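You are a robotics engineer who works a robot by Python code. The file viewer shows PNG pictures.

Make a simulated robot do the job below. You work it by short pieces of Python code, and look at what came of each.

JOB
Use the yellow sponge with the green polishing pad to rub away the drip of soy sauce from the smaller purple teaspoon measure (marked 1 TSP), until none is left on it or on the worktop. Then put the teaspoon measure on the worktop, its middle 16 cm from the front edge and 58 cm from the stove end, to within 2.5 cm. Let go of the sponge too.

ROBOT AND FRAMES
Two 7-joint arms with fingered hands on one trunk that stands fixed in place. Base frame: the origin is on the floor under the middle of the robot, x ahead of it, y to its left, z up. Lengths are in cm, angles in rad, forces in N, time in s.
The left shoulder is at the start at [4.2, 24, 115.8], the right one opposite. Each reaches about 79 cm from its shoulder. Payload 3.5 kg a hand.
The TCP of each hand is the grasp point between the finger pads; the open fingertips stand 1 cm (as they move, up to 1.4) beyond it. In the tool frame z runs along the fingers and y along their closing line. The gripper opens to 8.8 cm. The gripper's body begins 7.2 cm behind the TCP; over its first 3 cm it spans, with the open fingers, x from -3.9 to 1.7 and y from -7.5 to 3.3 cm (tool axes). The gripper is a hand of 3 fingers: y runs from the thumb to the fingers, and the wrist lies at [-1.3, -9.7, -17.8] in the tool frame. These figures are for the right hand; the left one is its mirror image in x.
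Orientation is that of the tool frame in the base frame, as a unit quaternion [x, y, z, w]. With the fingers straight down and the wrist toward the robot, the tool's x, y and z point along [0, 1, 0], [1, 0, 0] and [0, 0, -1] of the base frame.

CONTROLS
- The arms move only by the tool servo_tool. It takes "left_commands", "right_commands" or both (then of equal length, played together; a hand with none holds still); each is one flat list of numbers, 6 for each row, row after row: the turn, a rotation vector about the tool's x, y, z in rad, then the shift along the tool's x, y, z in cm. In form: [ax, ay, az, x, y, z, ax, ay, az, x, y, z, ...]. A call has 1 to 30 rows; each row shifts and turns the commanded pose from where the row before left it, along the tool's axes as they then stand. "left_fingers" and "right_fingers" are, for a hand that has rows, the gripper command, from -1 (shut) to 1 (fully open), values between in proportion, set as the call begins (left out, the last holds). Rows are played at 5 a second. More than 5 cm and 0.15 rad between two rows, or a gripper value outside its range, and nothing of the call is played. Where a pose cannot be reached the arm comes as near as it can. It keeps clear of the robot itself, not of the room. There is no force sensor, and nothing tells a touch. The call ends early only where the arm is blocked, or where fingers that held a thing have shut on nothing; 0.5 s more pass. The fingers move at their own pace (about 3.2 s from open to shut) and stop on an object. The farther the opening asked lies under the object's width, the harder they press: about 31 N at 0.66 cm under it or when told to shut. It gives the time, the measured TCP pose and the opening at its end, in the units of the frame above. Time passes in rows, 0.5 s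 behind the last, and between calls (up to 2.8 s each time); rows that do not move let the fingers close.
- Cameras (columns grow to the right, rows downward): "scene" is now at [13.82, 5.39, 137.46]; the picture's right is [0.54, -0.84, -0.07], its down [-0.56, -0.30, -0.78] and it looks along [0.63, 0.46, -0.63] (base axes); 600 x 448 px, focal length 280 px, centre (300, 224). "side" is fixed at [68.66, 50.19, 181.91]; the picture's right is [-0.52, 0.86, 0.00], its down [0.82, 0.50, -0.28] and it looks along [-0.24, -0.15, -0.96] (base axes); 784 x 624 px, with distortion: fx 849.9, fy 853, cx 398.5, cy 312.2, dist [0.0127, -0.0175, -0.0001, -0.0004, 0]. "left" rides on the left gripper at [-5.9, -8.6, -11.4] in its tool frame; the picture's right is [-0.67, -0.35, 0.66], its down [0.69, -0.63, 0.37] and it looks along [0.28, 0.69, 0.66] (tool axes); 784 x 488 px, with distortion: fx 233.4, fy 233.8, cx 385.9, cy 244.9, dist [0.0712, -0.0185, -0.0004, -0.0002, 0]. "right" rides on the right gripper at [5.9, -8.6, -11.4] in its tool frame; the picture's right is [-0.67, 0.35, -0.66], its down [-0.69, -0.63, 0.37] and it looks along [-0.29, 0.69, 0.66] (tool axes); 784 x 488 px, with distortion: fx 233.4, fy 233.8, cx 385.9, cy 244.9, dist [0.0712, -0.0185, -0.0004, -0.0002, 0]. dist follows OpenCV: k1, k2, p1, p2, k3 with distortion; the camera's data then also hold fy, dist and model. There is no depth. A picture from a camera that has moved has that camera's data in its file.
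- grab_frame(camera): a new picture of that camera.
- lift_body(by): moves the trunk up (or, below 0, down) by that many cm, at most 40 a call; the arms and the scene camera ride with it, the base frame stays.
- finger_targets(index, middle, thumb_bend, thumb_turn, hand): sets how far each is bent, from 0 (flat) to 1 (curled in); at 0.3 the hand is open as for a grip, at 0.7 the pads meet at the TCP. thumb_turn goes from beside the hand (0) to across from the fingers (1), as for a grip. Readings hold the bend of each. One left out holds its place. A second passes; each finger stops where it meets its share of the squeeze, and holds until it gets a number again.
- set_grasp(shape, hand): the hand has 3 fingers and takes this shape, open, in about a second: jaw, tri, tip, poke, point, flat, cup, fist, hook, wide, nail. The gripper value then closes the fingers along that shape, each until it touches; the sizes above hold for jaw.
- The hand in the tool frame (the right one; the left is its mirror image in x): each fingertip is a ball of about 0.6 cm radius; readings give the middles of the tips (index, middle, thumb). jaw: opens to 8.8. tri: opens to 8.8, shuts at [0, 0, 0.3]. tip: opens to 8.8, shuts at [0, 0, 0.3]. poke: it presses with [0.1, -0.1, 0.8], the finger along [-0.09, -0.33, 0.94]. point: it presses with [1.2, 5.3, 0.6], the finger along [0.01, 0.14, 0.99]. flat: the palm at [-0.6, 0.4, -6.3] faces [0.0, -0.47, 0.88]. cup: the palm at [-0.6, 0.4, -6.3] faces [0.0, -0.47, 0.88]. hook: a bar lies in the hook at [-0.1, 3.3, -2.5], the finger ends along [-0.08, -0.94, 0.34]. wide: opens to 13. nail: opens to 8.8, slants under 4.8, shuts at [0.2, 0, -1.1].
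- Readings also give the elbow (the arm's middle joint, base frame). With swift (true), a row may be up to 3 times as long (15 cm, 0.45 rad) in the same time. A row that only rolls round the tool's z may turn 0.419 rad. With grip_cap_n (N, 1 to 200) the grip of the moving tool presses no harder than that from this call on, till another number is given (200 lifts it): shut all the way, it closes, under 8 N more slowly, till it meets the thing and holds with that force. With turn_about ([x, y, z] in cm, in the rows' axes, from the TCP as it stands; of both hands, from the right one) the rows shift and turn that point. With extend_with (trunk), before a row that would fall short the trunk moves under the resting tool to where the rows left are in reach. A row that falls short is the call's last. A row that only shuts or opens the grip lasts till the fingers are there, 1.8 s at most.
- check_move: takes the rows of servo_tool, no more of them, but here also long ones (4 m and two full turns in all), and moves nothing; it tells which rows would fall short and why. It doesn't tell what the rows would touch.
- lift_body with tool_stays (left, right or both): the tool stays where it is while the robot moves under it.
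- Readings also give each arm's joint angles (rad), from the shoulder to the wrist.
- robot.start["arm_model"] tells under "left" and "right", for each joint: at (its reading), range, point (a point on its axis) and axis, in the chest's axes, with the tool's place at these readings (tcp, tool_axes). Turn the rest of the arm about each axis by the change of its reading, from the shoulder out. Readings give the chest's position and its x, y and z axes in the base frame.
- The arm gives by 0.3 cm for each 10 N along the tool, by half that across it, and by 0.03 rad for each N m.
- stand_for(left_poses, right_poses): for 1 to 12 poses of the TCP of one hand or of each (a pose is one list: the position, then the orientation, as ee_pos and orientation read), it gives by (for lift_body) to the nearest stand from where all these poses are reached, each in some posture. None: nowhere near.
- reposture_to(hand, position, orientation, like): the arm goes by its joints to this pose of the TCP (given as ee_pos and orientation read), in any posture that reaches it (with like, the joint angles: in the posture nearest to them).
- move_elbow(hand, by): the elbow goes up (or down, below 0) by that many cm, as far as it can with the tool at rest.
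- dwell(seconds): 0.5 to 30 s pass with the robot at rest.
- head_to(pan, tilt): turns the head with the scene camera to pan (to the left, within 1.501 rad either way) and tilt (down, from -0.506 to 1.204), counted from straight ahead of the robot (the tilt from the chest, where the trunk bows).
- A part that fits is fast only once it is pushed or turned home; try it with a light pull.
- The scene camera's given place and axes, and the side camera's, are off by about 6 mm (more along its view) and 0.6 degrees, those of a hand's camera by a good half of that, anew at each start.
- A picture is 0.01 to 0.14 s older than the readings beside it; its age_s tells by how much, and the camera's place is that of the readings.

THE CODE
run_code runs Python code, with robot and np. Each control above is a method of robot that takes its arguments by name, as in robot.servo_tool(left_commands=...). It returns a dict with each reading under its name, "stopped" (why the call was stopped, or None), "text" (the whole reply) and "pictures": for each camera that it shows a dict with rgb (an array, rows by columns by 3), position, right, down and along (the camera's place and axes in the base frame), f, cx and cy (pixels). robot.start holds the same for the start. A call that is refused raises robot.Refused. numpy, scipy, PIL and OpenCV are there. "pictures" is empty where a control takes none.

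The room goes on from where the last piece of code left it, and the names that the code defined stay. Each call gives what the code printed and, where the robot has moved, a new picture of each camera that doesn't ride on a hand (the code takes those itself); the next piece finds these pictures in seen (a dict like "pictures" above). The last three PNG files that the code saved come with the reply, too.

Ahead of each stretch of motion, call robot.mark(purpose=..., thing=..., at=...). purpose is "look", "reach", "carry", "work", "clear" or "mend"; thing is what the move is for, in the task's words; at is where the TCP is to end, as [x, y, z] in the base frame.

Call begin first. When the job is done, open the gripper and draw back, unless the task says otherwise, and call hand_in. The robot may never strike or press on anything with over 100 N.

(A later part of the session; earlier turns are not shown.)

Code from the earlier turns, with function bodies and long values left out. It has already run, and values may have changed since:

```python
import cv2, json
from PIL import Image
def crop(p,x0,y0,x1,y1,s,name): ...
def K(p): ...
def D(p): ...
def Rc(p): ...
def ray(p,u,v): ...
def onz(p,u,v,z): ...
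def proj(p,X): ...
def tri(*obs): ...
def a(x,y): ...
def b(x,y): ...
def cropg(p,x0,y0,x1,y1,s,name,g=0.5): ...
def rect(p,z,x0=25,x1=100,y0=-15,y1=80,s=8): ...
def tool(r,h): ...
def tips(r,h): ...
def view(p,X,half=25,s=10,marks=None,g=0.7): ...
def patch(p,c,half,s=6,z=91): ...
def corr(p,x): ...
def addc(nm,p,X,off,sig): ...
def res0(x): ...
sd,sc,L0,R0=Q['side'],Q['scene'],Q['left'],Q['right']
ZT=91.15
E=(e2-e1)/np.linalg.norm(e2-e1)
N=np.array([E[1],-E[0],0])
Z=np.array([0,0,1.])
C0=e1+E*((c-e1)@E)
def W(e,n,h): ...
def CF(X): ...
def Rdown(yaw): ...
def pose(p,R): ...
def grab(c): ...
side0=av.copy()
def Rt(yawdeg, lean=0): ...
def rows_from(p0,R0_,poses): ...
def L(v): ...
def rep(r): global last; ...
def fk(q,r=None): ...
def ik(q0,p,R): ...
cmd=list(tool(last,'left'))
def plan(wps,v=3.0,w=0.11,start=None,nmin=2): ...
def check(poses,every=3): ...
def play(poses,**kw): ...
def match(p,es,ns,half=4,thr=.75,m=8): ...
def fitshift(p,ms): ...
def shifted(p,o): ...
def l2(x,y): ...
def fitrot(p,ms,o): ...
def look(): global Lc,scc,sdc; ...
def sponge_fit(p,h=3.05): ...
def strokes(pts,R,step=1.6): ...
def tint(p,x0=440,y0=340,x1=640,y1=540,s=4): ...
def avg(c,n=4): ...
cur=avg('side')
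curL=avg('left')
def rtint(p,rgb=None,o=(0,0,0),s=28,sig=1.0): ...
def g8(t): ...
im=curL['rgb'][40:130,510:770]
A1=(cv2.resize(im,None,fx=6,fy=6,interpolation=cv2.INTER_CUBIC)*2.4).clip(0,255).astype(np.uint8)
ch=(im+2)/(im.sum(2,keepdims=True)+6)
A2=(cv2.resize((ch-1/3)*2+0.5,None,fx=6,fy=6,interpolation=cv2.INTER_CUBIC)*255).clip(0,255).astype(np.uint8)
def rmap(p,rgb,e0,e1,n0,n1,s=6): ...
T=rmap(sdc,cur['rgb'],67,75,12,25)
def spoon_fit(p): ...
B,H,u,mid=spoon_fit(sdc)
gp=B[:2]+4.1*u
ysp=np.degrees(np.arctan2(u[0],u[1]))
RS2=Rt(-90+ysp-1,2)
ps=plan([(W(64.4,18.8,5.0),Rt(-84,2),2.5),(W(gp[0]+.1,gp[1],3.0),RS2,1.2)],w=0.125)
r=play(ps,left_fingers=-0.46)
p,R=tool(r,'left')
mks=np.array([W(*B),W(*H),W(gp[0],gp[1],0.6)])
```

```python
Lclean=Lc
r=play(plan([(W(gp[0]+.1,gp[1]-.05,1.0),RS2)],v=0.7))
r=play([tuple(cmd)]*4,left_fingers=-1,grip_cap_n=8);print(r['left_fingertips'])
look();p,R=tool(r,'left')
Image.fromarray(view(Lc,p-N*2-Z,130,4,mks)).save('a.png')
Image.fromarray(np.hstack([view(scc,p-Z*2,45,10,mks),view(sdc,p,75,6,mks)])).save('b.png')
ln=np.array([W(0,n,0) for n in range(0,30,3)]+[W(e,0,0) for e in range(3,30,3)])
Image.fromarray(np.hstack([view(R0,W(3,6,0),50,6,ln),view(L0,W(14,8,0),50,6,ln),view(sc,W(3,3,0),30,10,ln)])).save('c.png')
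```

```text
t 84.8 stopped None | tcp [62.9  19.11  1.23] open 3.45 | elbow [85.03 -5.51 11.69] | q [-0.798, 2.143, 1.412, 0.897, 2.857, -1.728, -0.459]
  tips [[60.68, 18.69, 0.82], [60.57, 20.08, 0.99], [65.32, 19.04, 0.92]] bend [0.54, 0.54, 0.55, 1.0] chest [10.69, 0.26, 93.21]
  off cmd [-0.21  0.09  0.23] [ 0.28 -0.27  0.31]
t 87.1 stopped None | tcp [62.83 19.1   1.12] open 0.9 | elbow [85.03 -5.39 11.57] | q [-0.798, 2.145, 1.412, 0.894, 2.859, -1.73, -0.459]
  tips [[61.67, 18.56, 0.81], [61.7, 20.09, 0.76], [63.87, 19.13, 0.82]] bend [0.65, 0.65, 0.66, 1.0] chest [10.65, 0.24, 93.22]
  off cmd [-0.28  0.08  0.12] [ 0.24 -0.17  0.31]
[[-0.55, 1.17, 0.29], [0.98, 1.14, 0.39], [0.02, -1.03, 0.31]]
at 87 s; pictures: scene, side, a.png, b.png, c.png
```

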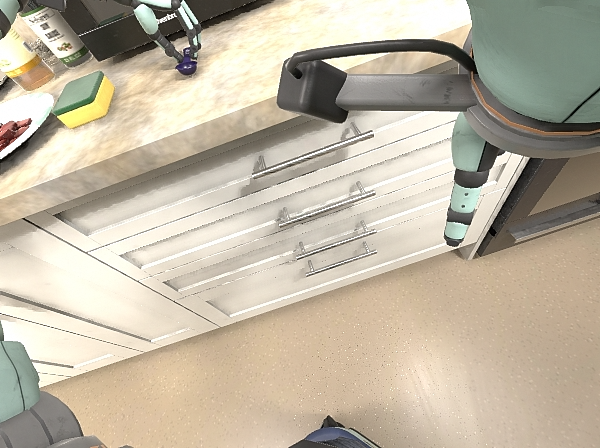

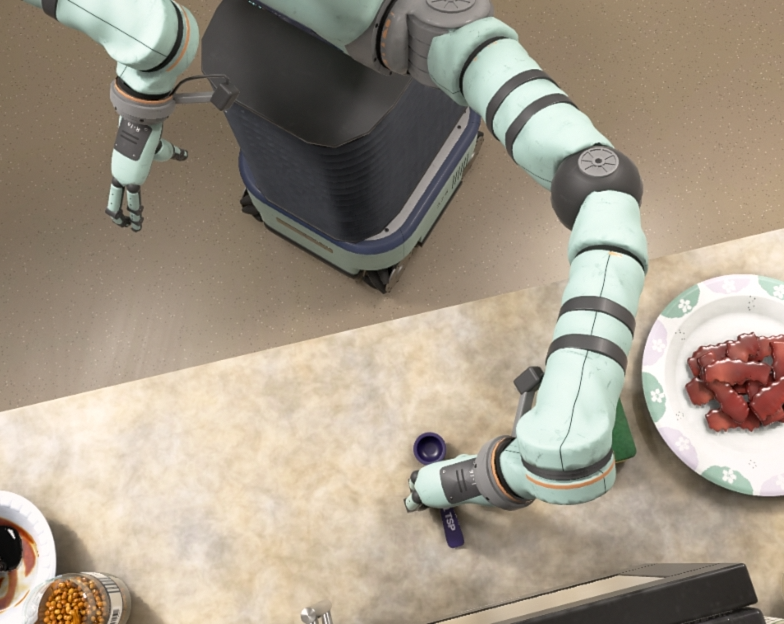

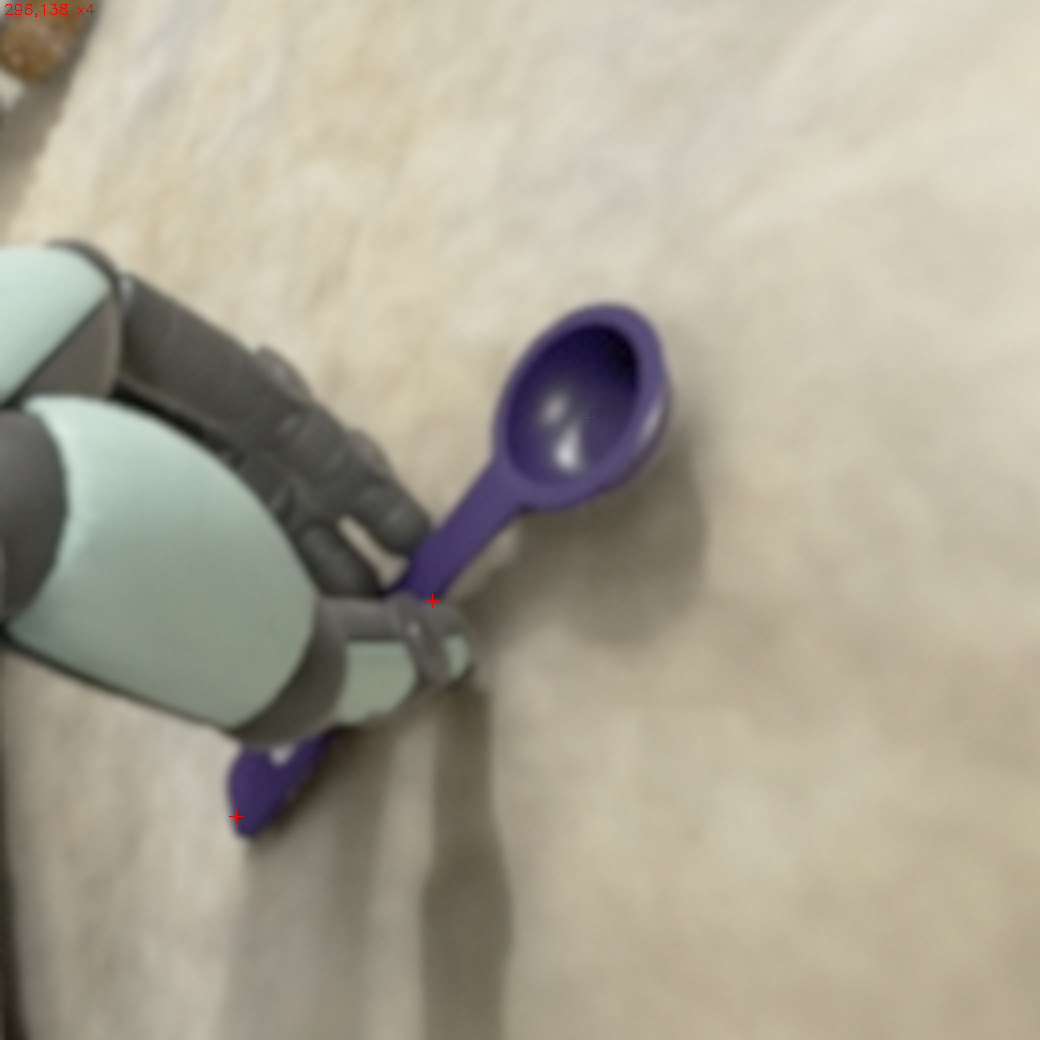

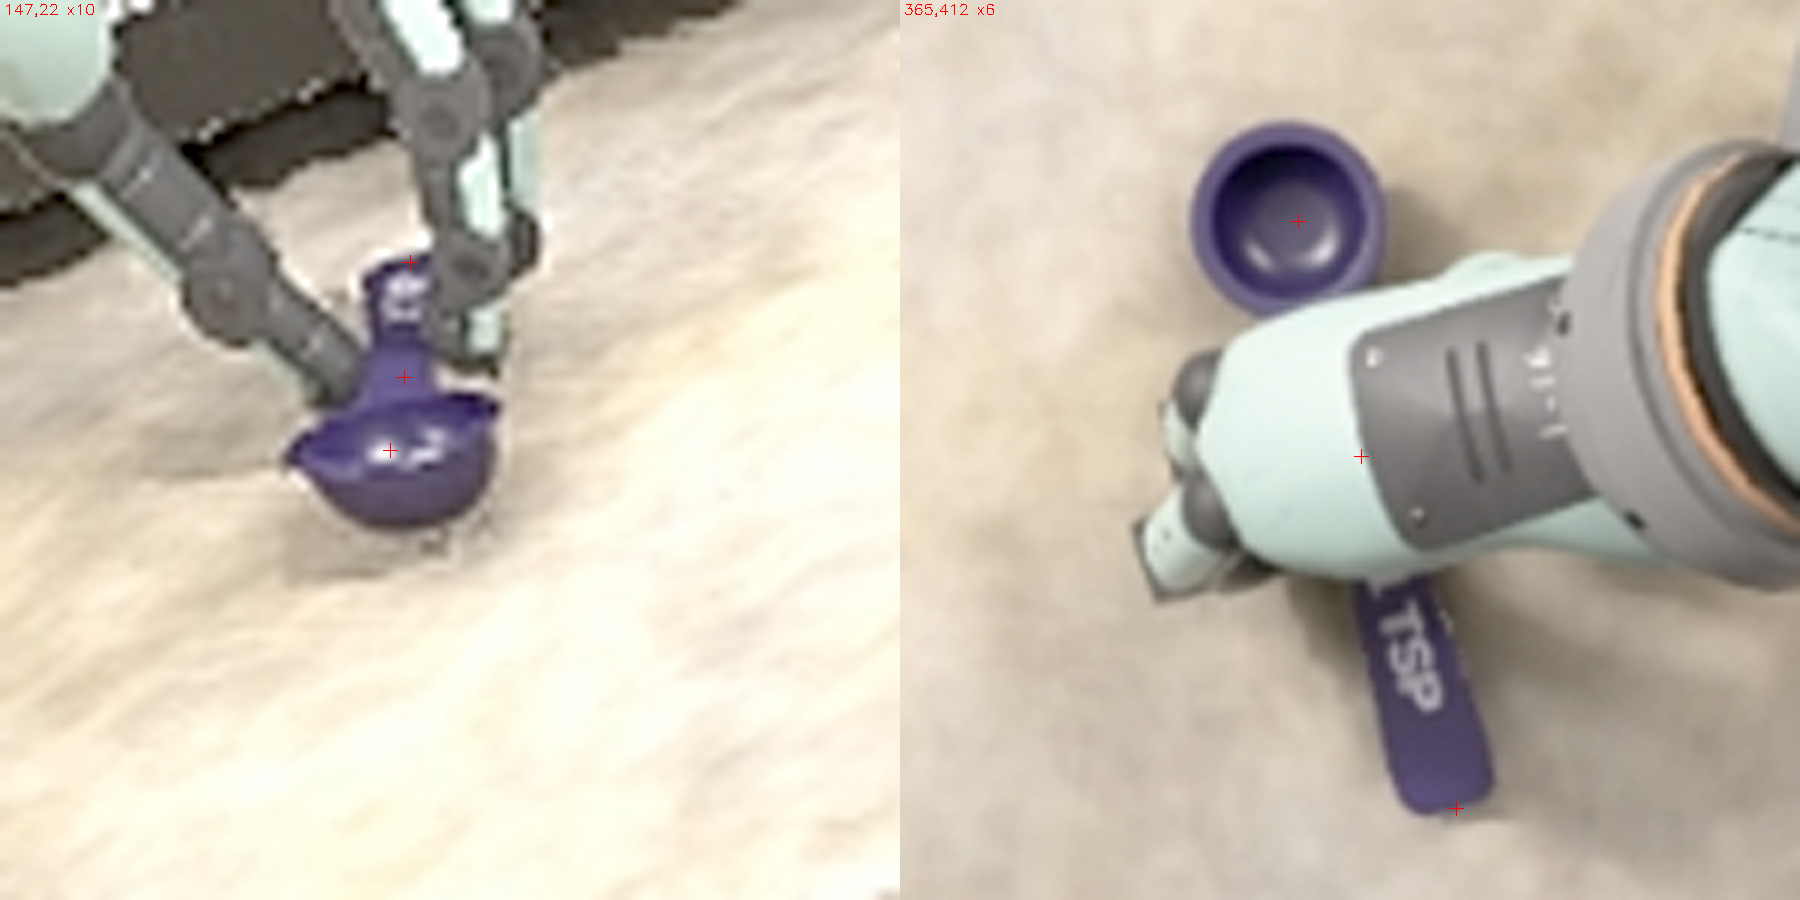

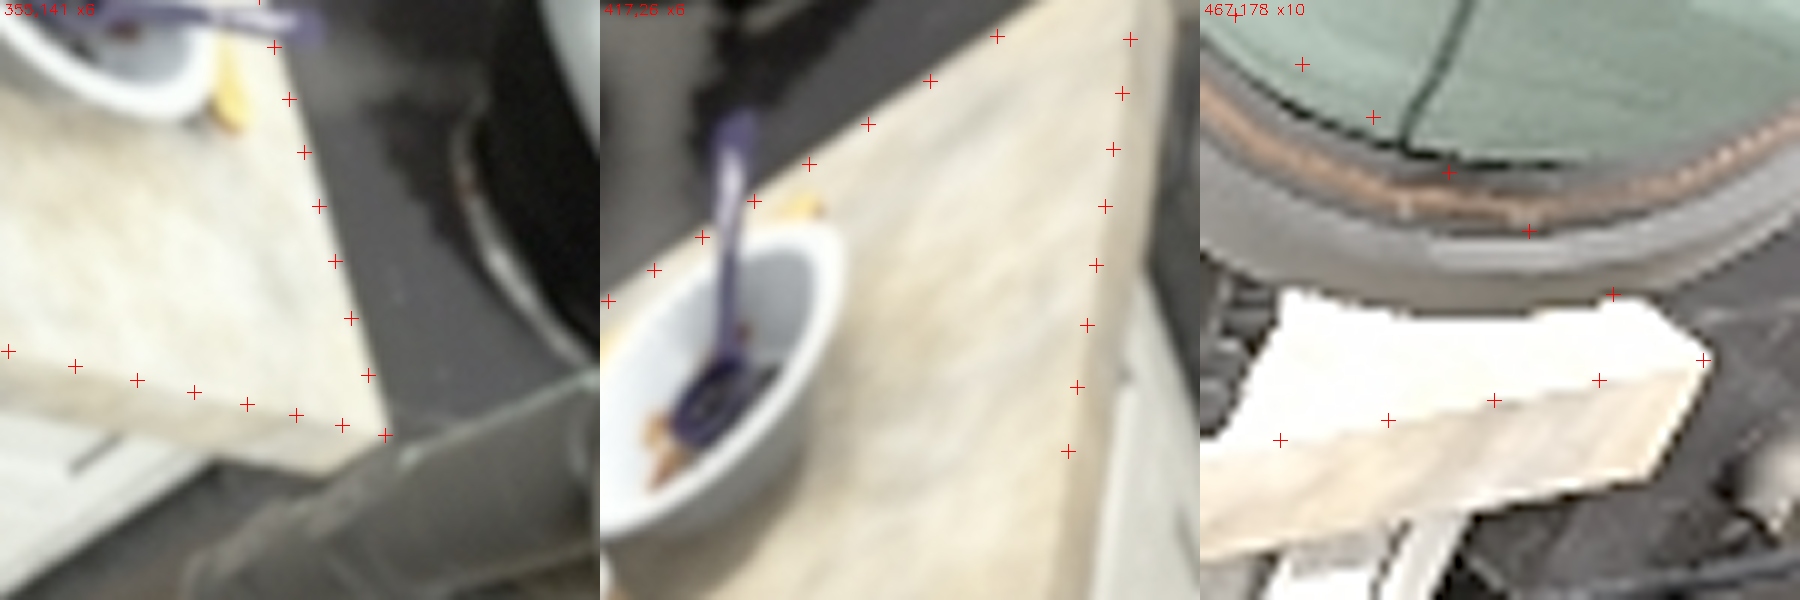

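```python
c0=CF(cmd[0]);te,tn=c0[0]-5.05,c0[1]-2.75
robot.mark(purpose='carry',thing='smaller purple teaspoon measure',at=L(W(te,tn,1.08)))
ps=plan([(W(c0[0]-.2,c0[1]-.1,2.2),RS2,0.8),(W(te+.2,tn+.1,2.2),RS2,1.6),(W(te,tn,1.08),RS2,0.6)])
r=play(ps)
look();p,R=tool(r,'left');tg=[W(57.8,16.2,0.6)]
Image.fromarray(view(Lc,p-N*2-Z,190,3,tg)).save('a.png')
Image.fromarray(np.hstack([view(scc,p-Z*2,45,10,tg),view(sdc,p,75,6,tg)])).save('b.png')
```

```text
t 89.0 stopped None | tcp [57.96 16.34  1.43] open 0.65 | elbow [84.77 -5.42 12.36] | q [-0.742, 2.159, 1.388, 1.068, 2.773, -1.597, -0.354]
  tips [[57.08, 15.97, 1.09], [56.94, 17.33, 1.07], [58.88, 16.31, 1.17]] bend [0.68, 0.66, 0.68, 1.0] chest [10.59, -0.03, 93.09]
  off cmd [-0.11  0.07  0.35] [-0.02 -0.15  0.3 ]
at 89 s; pictures: scene, side, a.png, b.png
```

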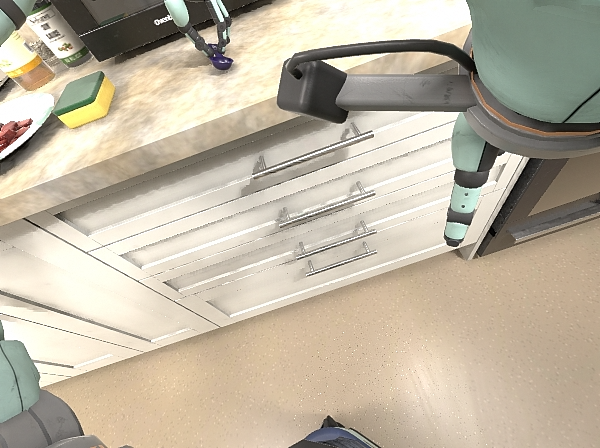

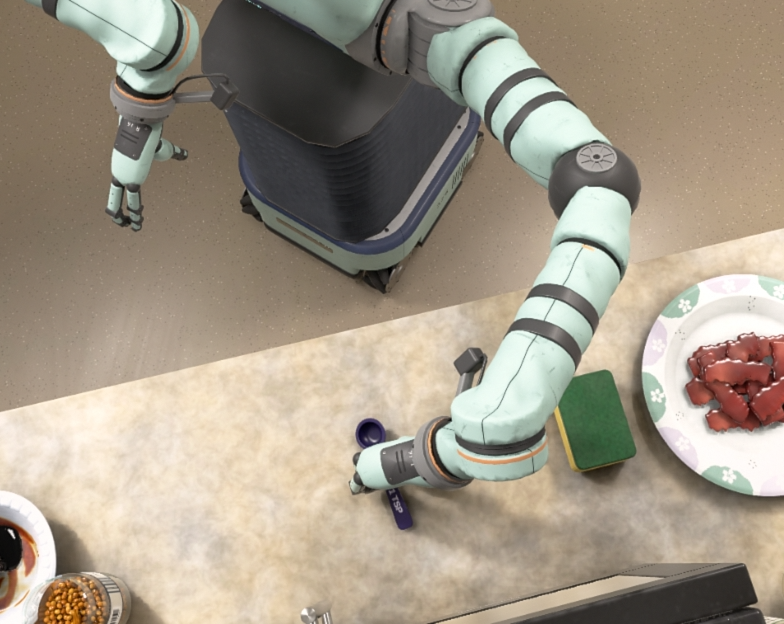

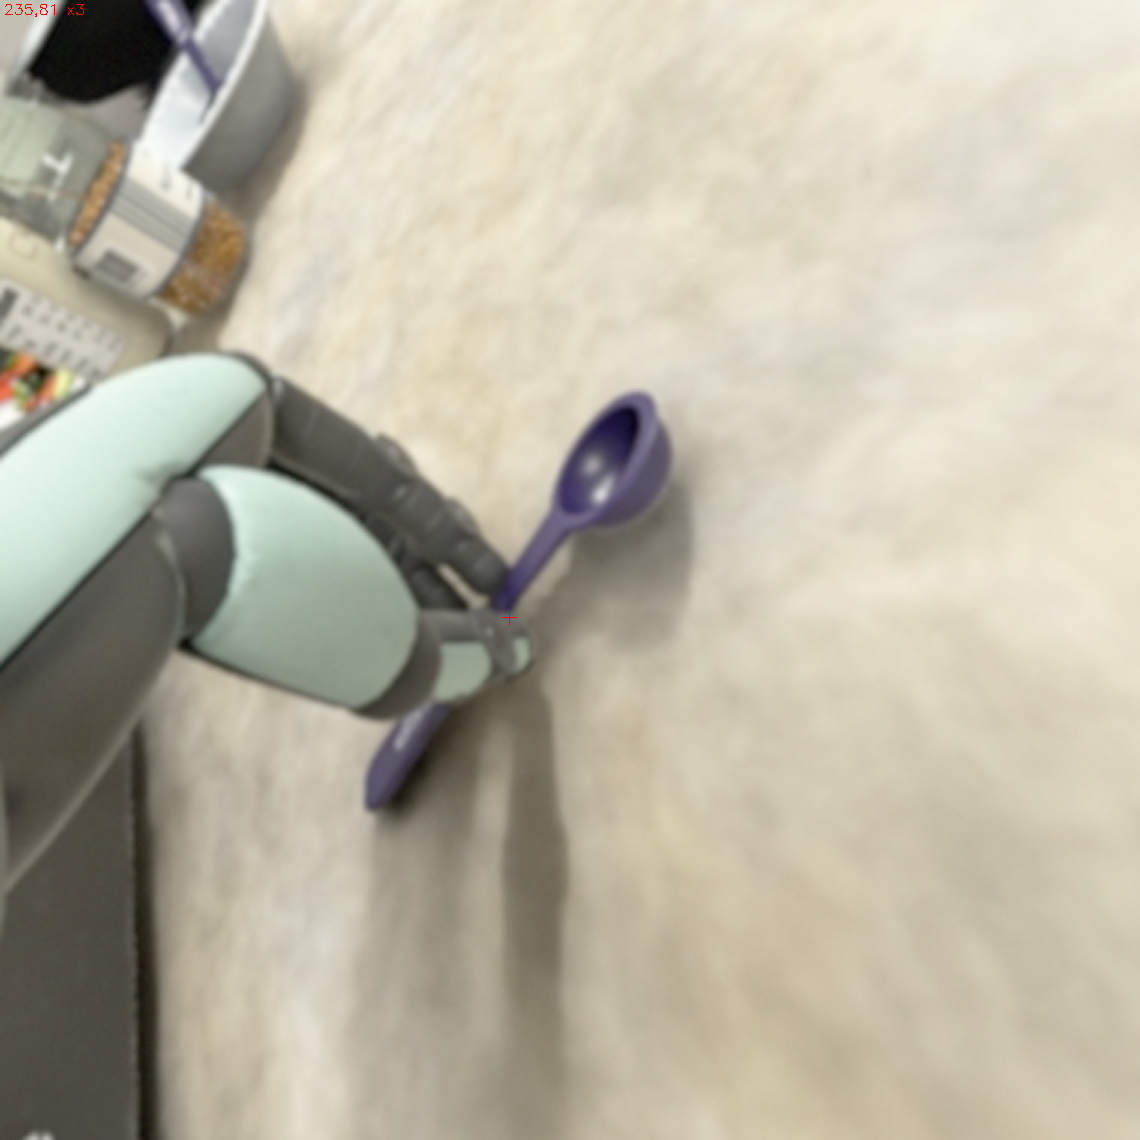

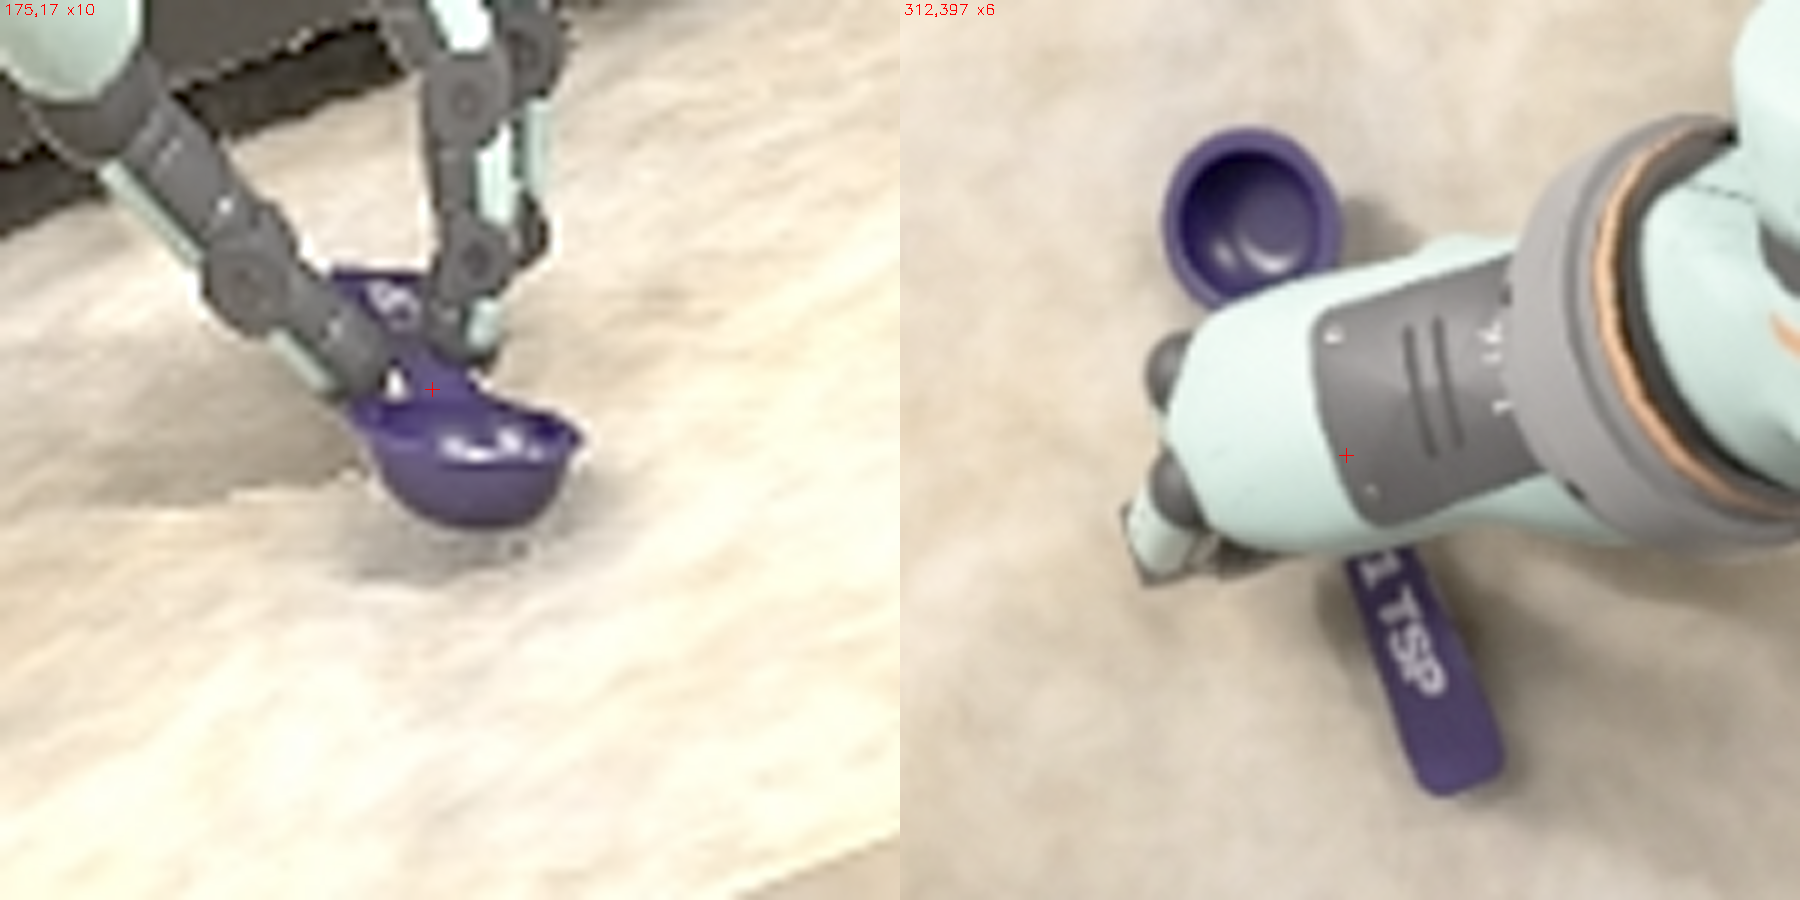

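```python
robot.mark(purpose='clear',thing='smaller purple teaspoon measure',at=L(W(63,1,13)))
r=play([(W(te,tn,0.95),RS2)]*2,left_fingers=-0.45)
if r['left_opening']>2:
    ps=plan([(W(te,tn-.3,5),RS2,2.0),(W(63,1,13),Rt(-75,0),3.0)])
    print(robot.check_move(left_commands=rows_from(cmd[0],cmd[1],ps))['text'])
    r=play(ps,left_fingers=0.4)
look();cur=avg('side');sdc['rgb']=cur['rgb'].astype(np.uint8)
B,H,u,mid=spoon_fit(sdc);print('from stove end',mid[0]+0.2,'from front edge',mid[1]-0.22);sponge_fit(sdc)
crop(sdc,320,340,680,570,4,'a.png')
Image.fromarray(tint(cur,320,340,680,570,4)).save('b.png')
crop(Lc,0,0,784,488,2,'c.png')
```

```text
t 89.9 stopped None | tcp [57.87 16.21  1.23] open 1.14 | elbow [84.71 -5.42 12.27] | q [-0.745, 2.159, 1.386, 1.068, 2.773, -1.59, -0.358]
  tips [[56.75, 15.8, 0.96], [56.51, 17.22, 0.9], [59.2, 16.26, 0.96]] bend [0.67, 0.62, 0.66, 1.0] chest [10.61, -0.04, 93.07]
  off cmd [-0.2  -0.06  0.28] [ 0.02 -0.25  0.41]
code38:8: RuntimeWarning: Mean of empty slice.
  vv,uu=np.nonzero(f);d=np.c_[uu,vv]-bc;rr=np.linalg.norm(d,axis=1);ax=d[rr>50].mean(0);ax/=np.linalg.norm(ax);en=bc+ax*((d@ax).max()+.5)
numpy/_core/_methods.py:136: RuntimeWarning: invalid value encountered in divide
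  ret = um.true_divide(
bowl [57.97 11.82  1.15] end [nan nan nan] yaw nan middle [nan nan]
from stove end nan from front edge nan
((79.87374114990234, 16.20501708984375), (6.27478551864624, 9.208316802978516), 0.09056400507688522) [[76.7300033569336, 20.799999237060547], [76.73999786376953, 11.600000381469727], [83.0199966430664, 11.609999656677246], [83.0, 20.809999465942383]]
at 92 s; pictures: scene, side, a.png, b.png, c.png
```

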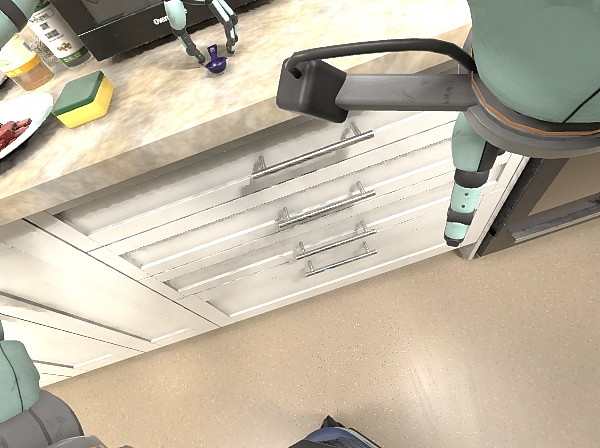

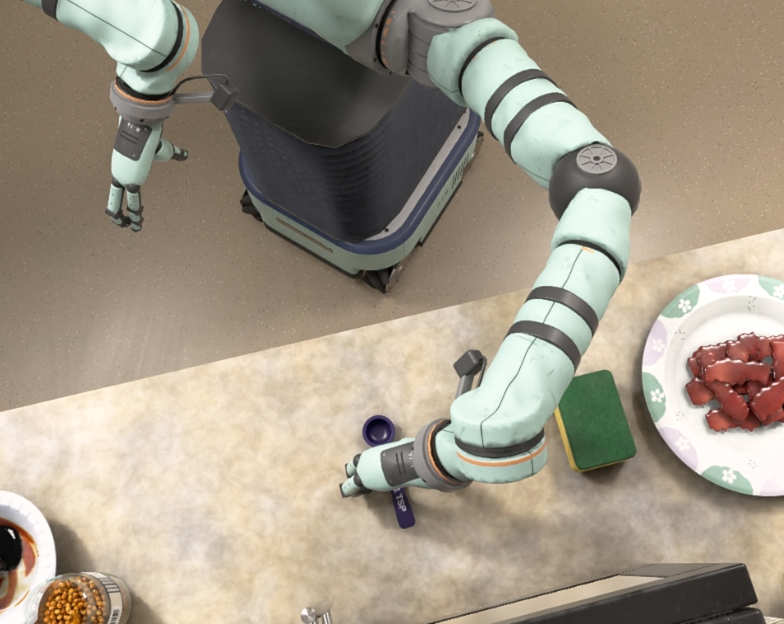

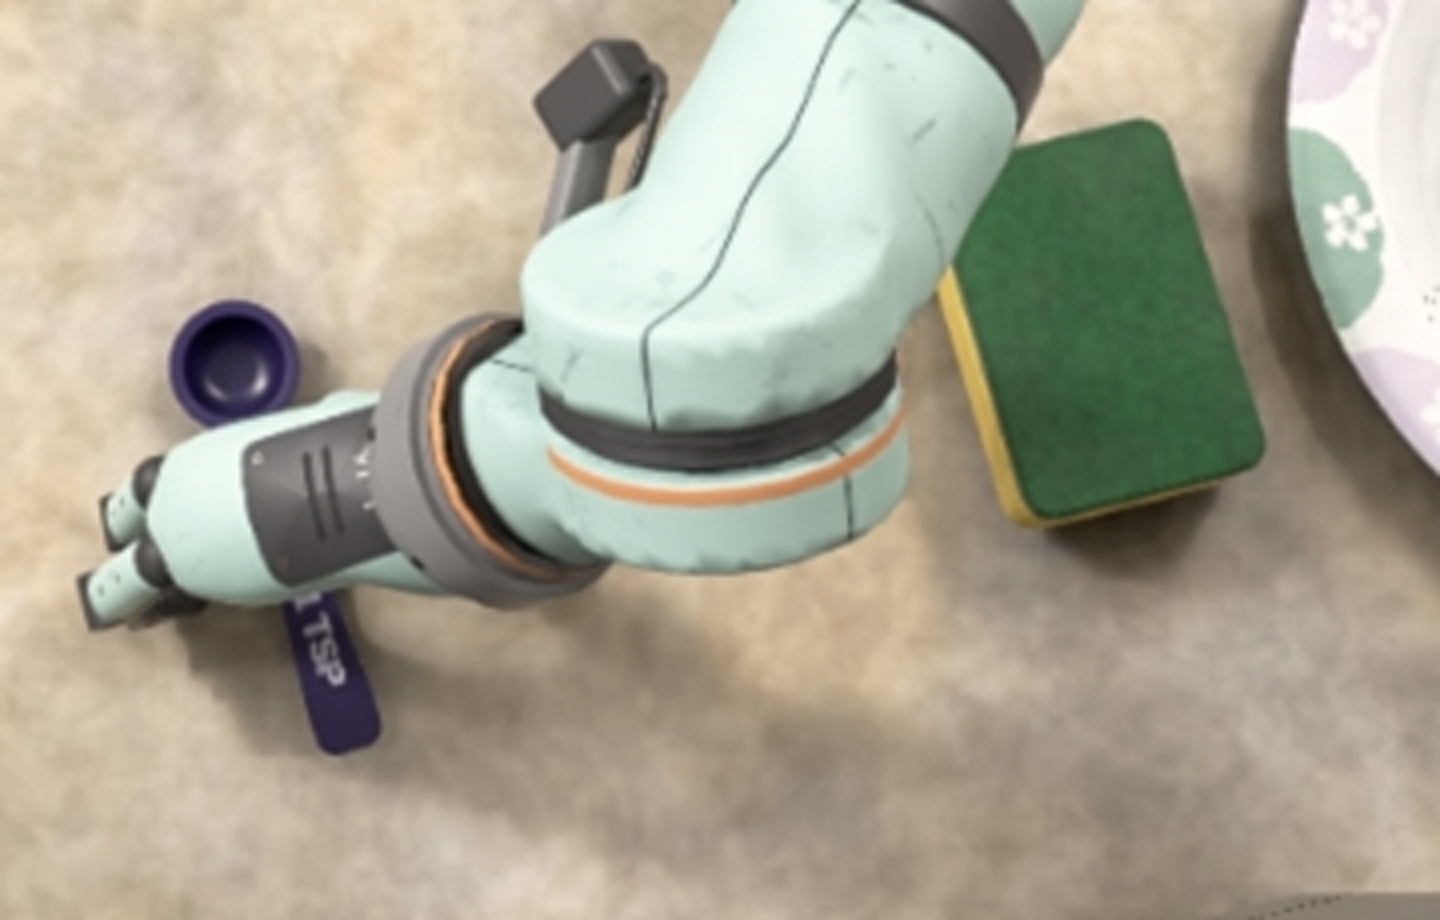

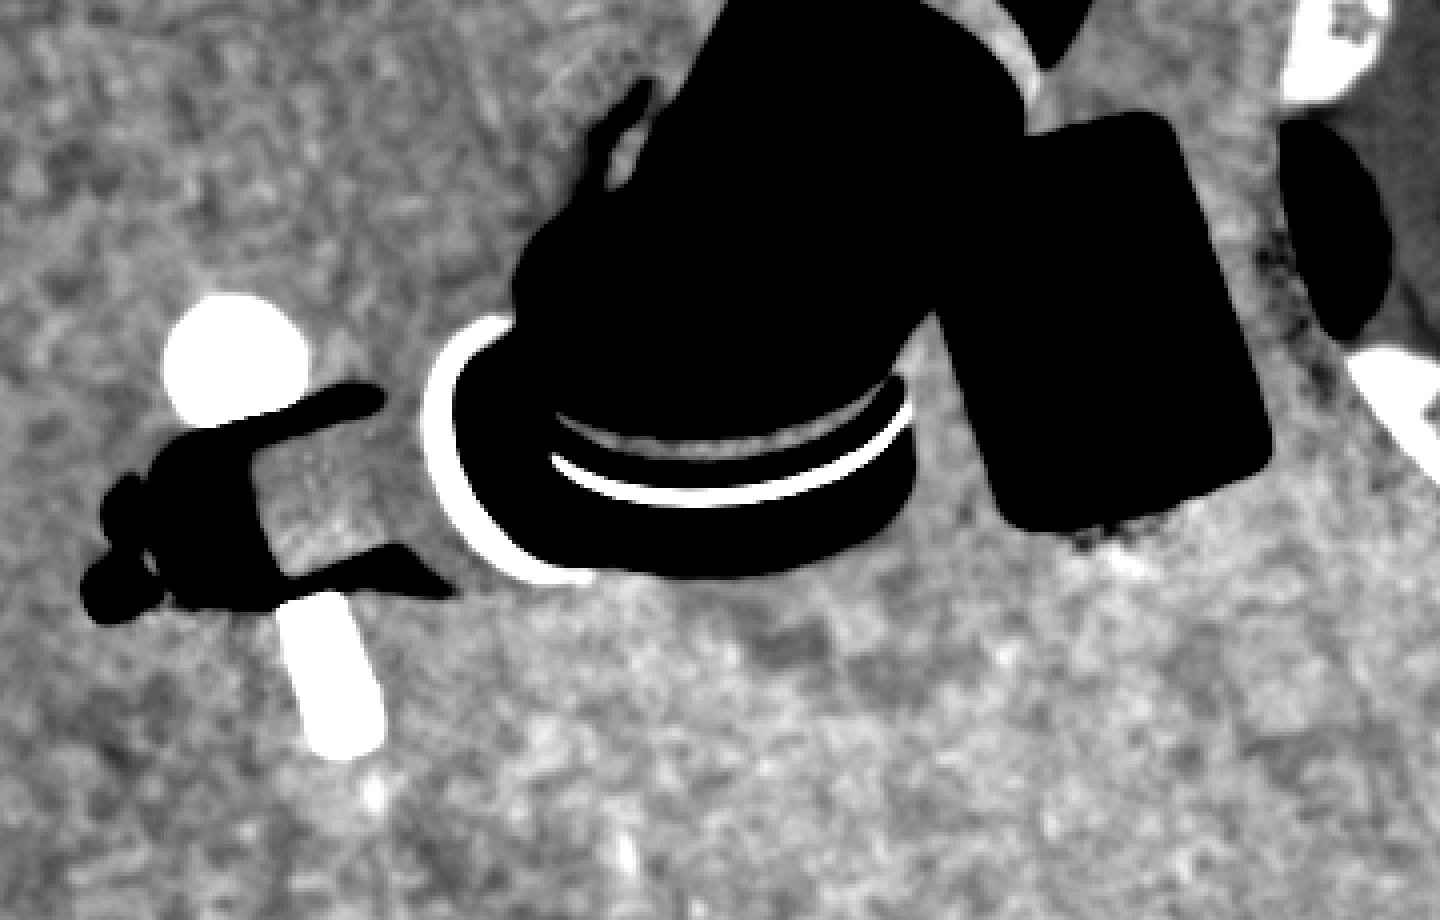

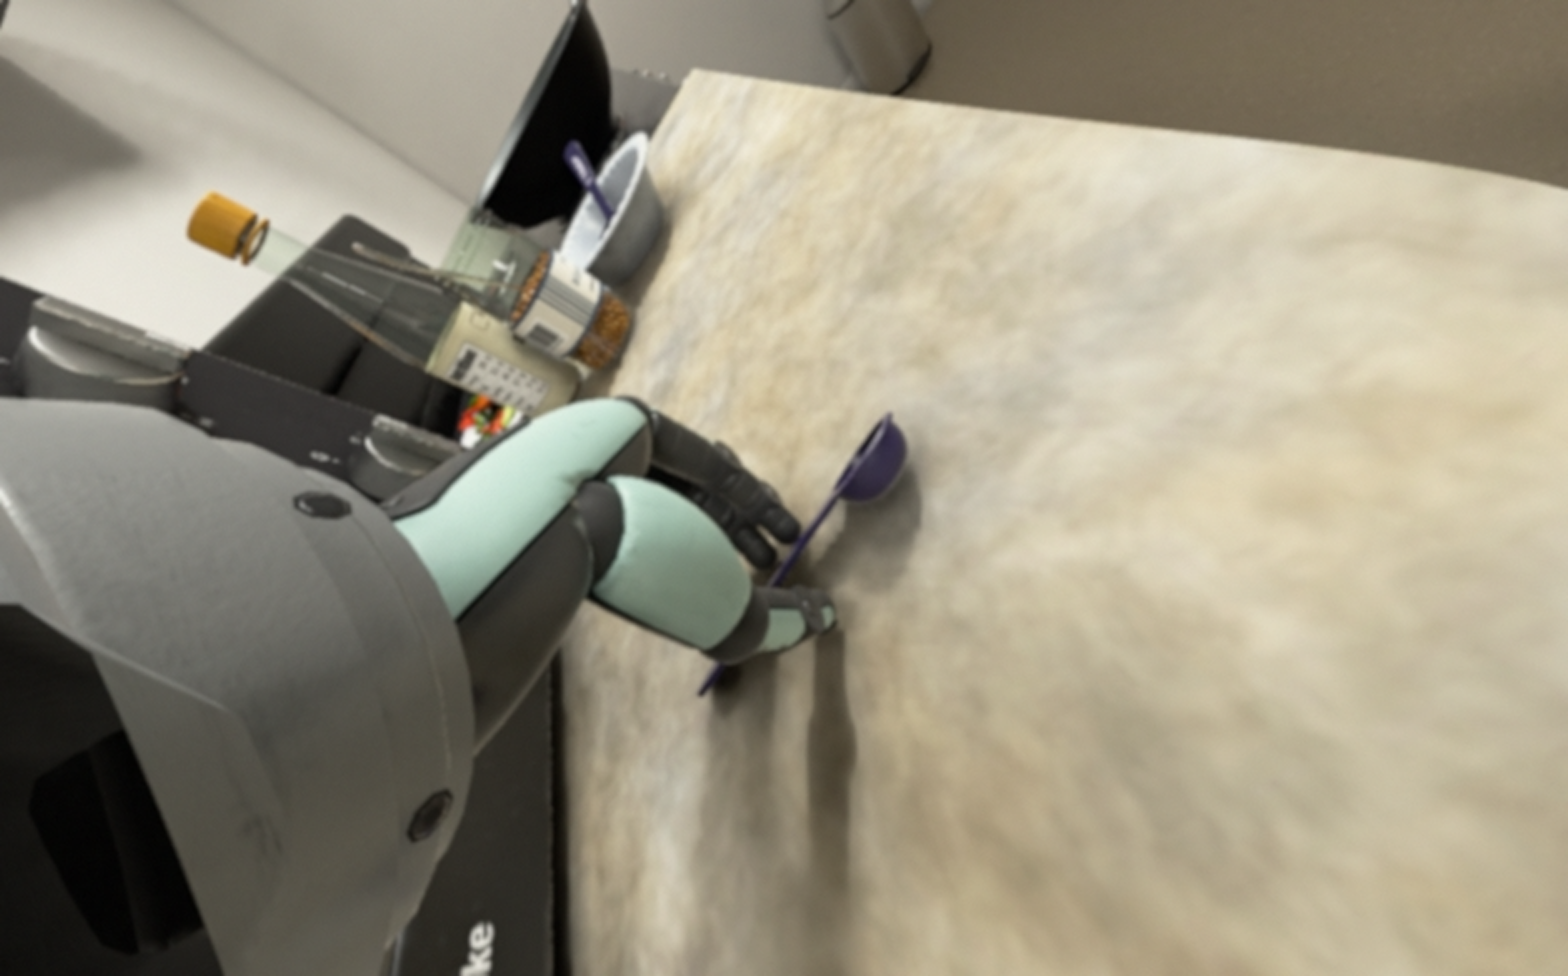

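```python
ps=plan([(W(te,tn-.3,5),RS2,2.0),(W(63,-1,13),Rt(-75,0),3.0)])
t=robot.check_move(left_commands=rows_from(cmd[0],cmd[1],ps))['text'];print(t)
if t.startswith('every'): r=play(ps,left_fingers=0.4)
look();cur=avg('side');sdc['rgb']=cur['rgb'].astype(np.uint8)
B,H,u,mid=spoon_fit(sdc);print('from stove end',mid[0]+0.2,'from front edge',mid[1]-0.22);sponge_fit(sdc)
crop(sdc,320,340,680,570,4,'a.png')
Image.fromarray(tint(cur,320,340,680,570,4)).save('b.png')
crop(Lc,0,0,784,488,2,'c.png')
```

```text
every row is in reach
left fingertips at the last pose, as now bent (base frame): [[47.5, 34.5, 103.9], [48.2, 35.8, 103.9], [43.5, 37.4, 104.1]]
t 94.1 stopped None | tcp [62.87 -1.07 13.25] open 9.04 | elbow [92.45 -8.45 11.02] | q [-0.276, 1.89, 1.599, 1.714, 2.724, -2.04, 0.757]
  tips [[57.8, -0.3, 13.22], [58.07, 1.28, 13.1], [67.91, -2.38, 13.1]] bend [0.3, 0.29, 0.33, 0.97] chest [10.75, 0.16, 93.05]
  off cmd [-0.13 -0.07  0.25] [-0.1  -0.06  0.16]
bowl [58.01 11.95  1.15] end [58.75 22.05  0.2 ] yaw 4.182543517286191 middle [58.32 16.15]
from stove end 58.51825030336508 from front edge 15.930992614306371
((79.87278747558594, 16.198457717895508), (6.280918121337891, 9.218023300170898), 0.010217207483947277) [[76.7300033569336, 20.809999465942383], [76.7300033569336, 11.59000015258789], [83.01000213623047, 11.59000015258789], [83.01000213623047, 20.809999465942383]]
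at 94 s; pictures: scene, side, a.png, b.png, c.png
```

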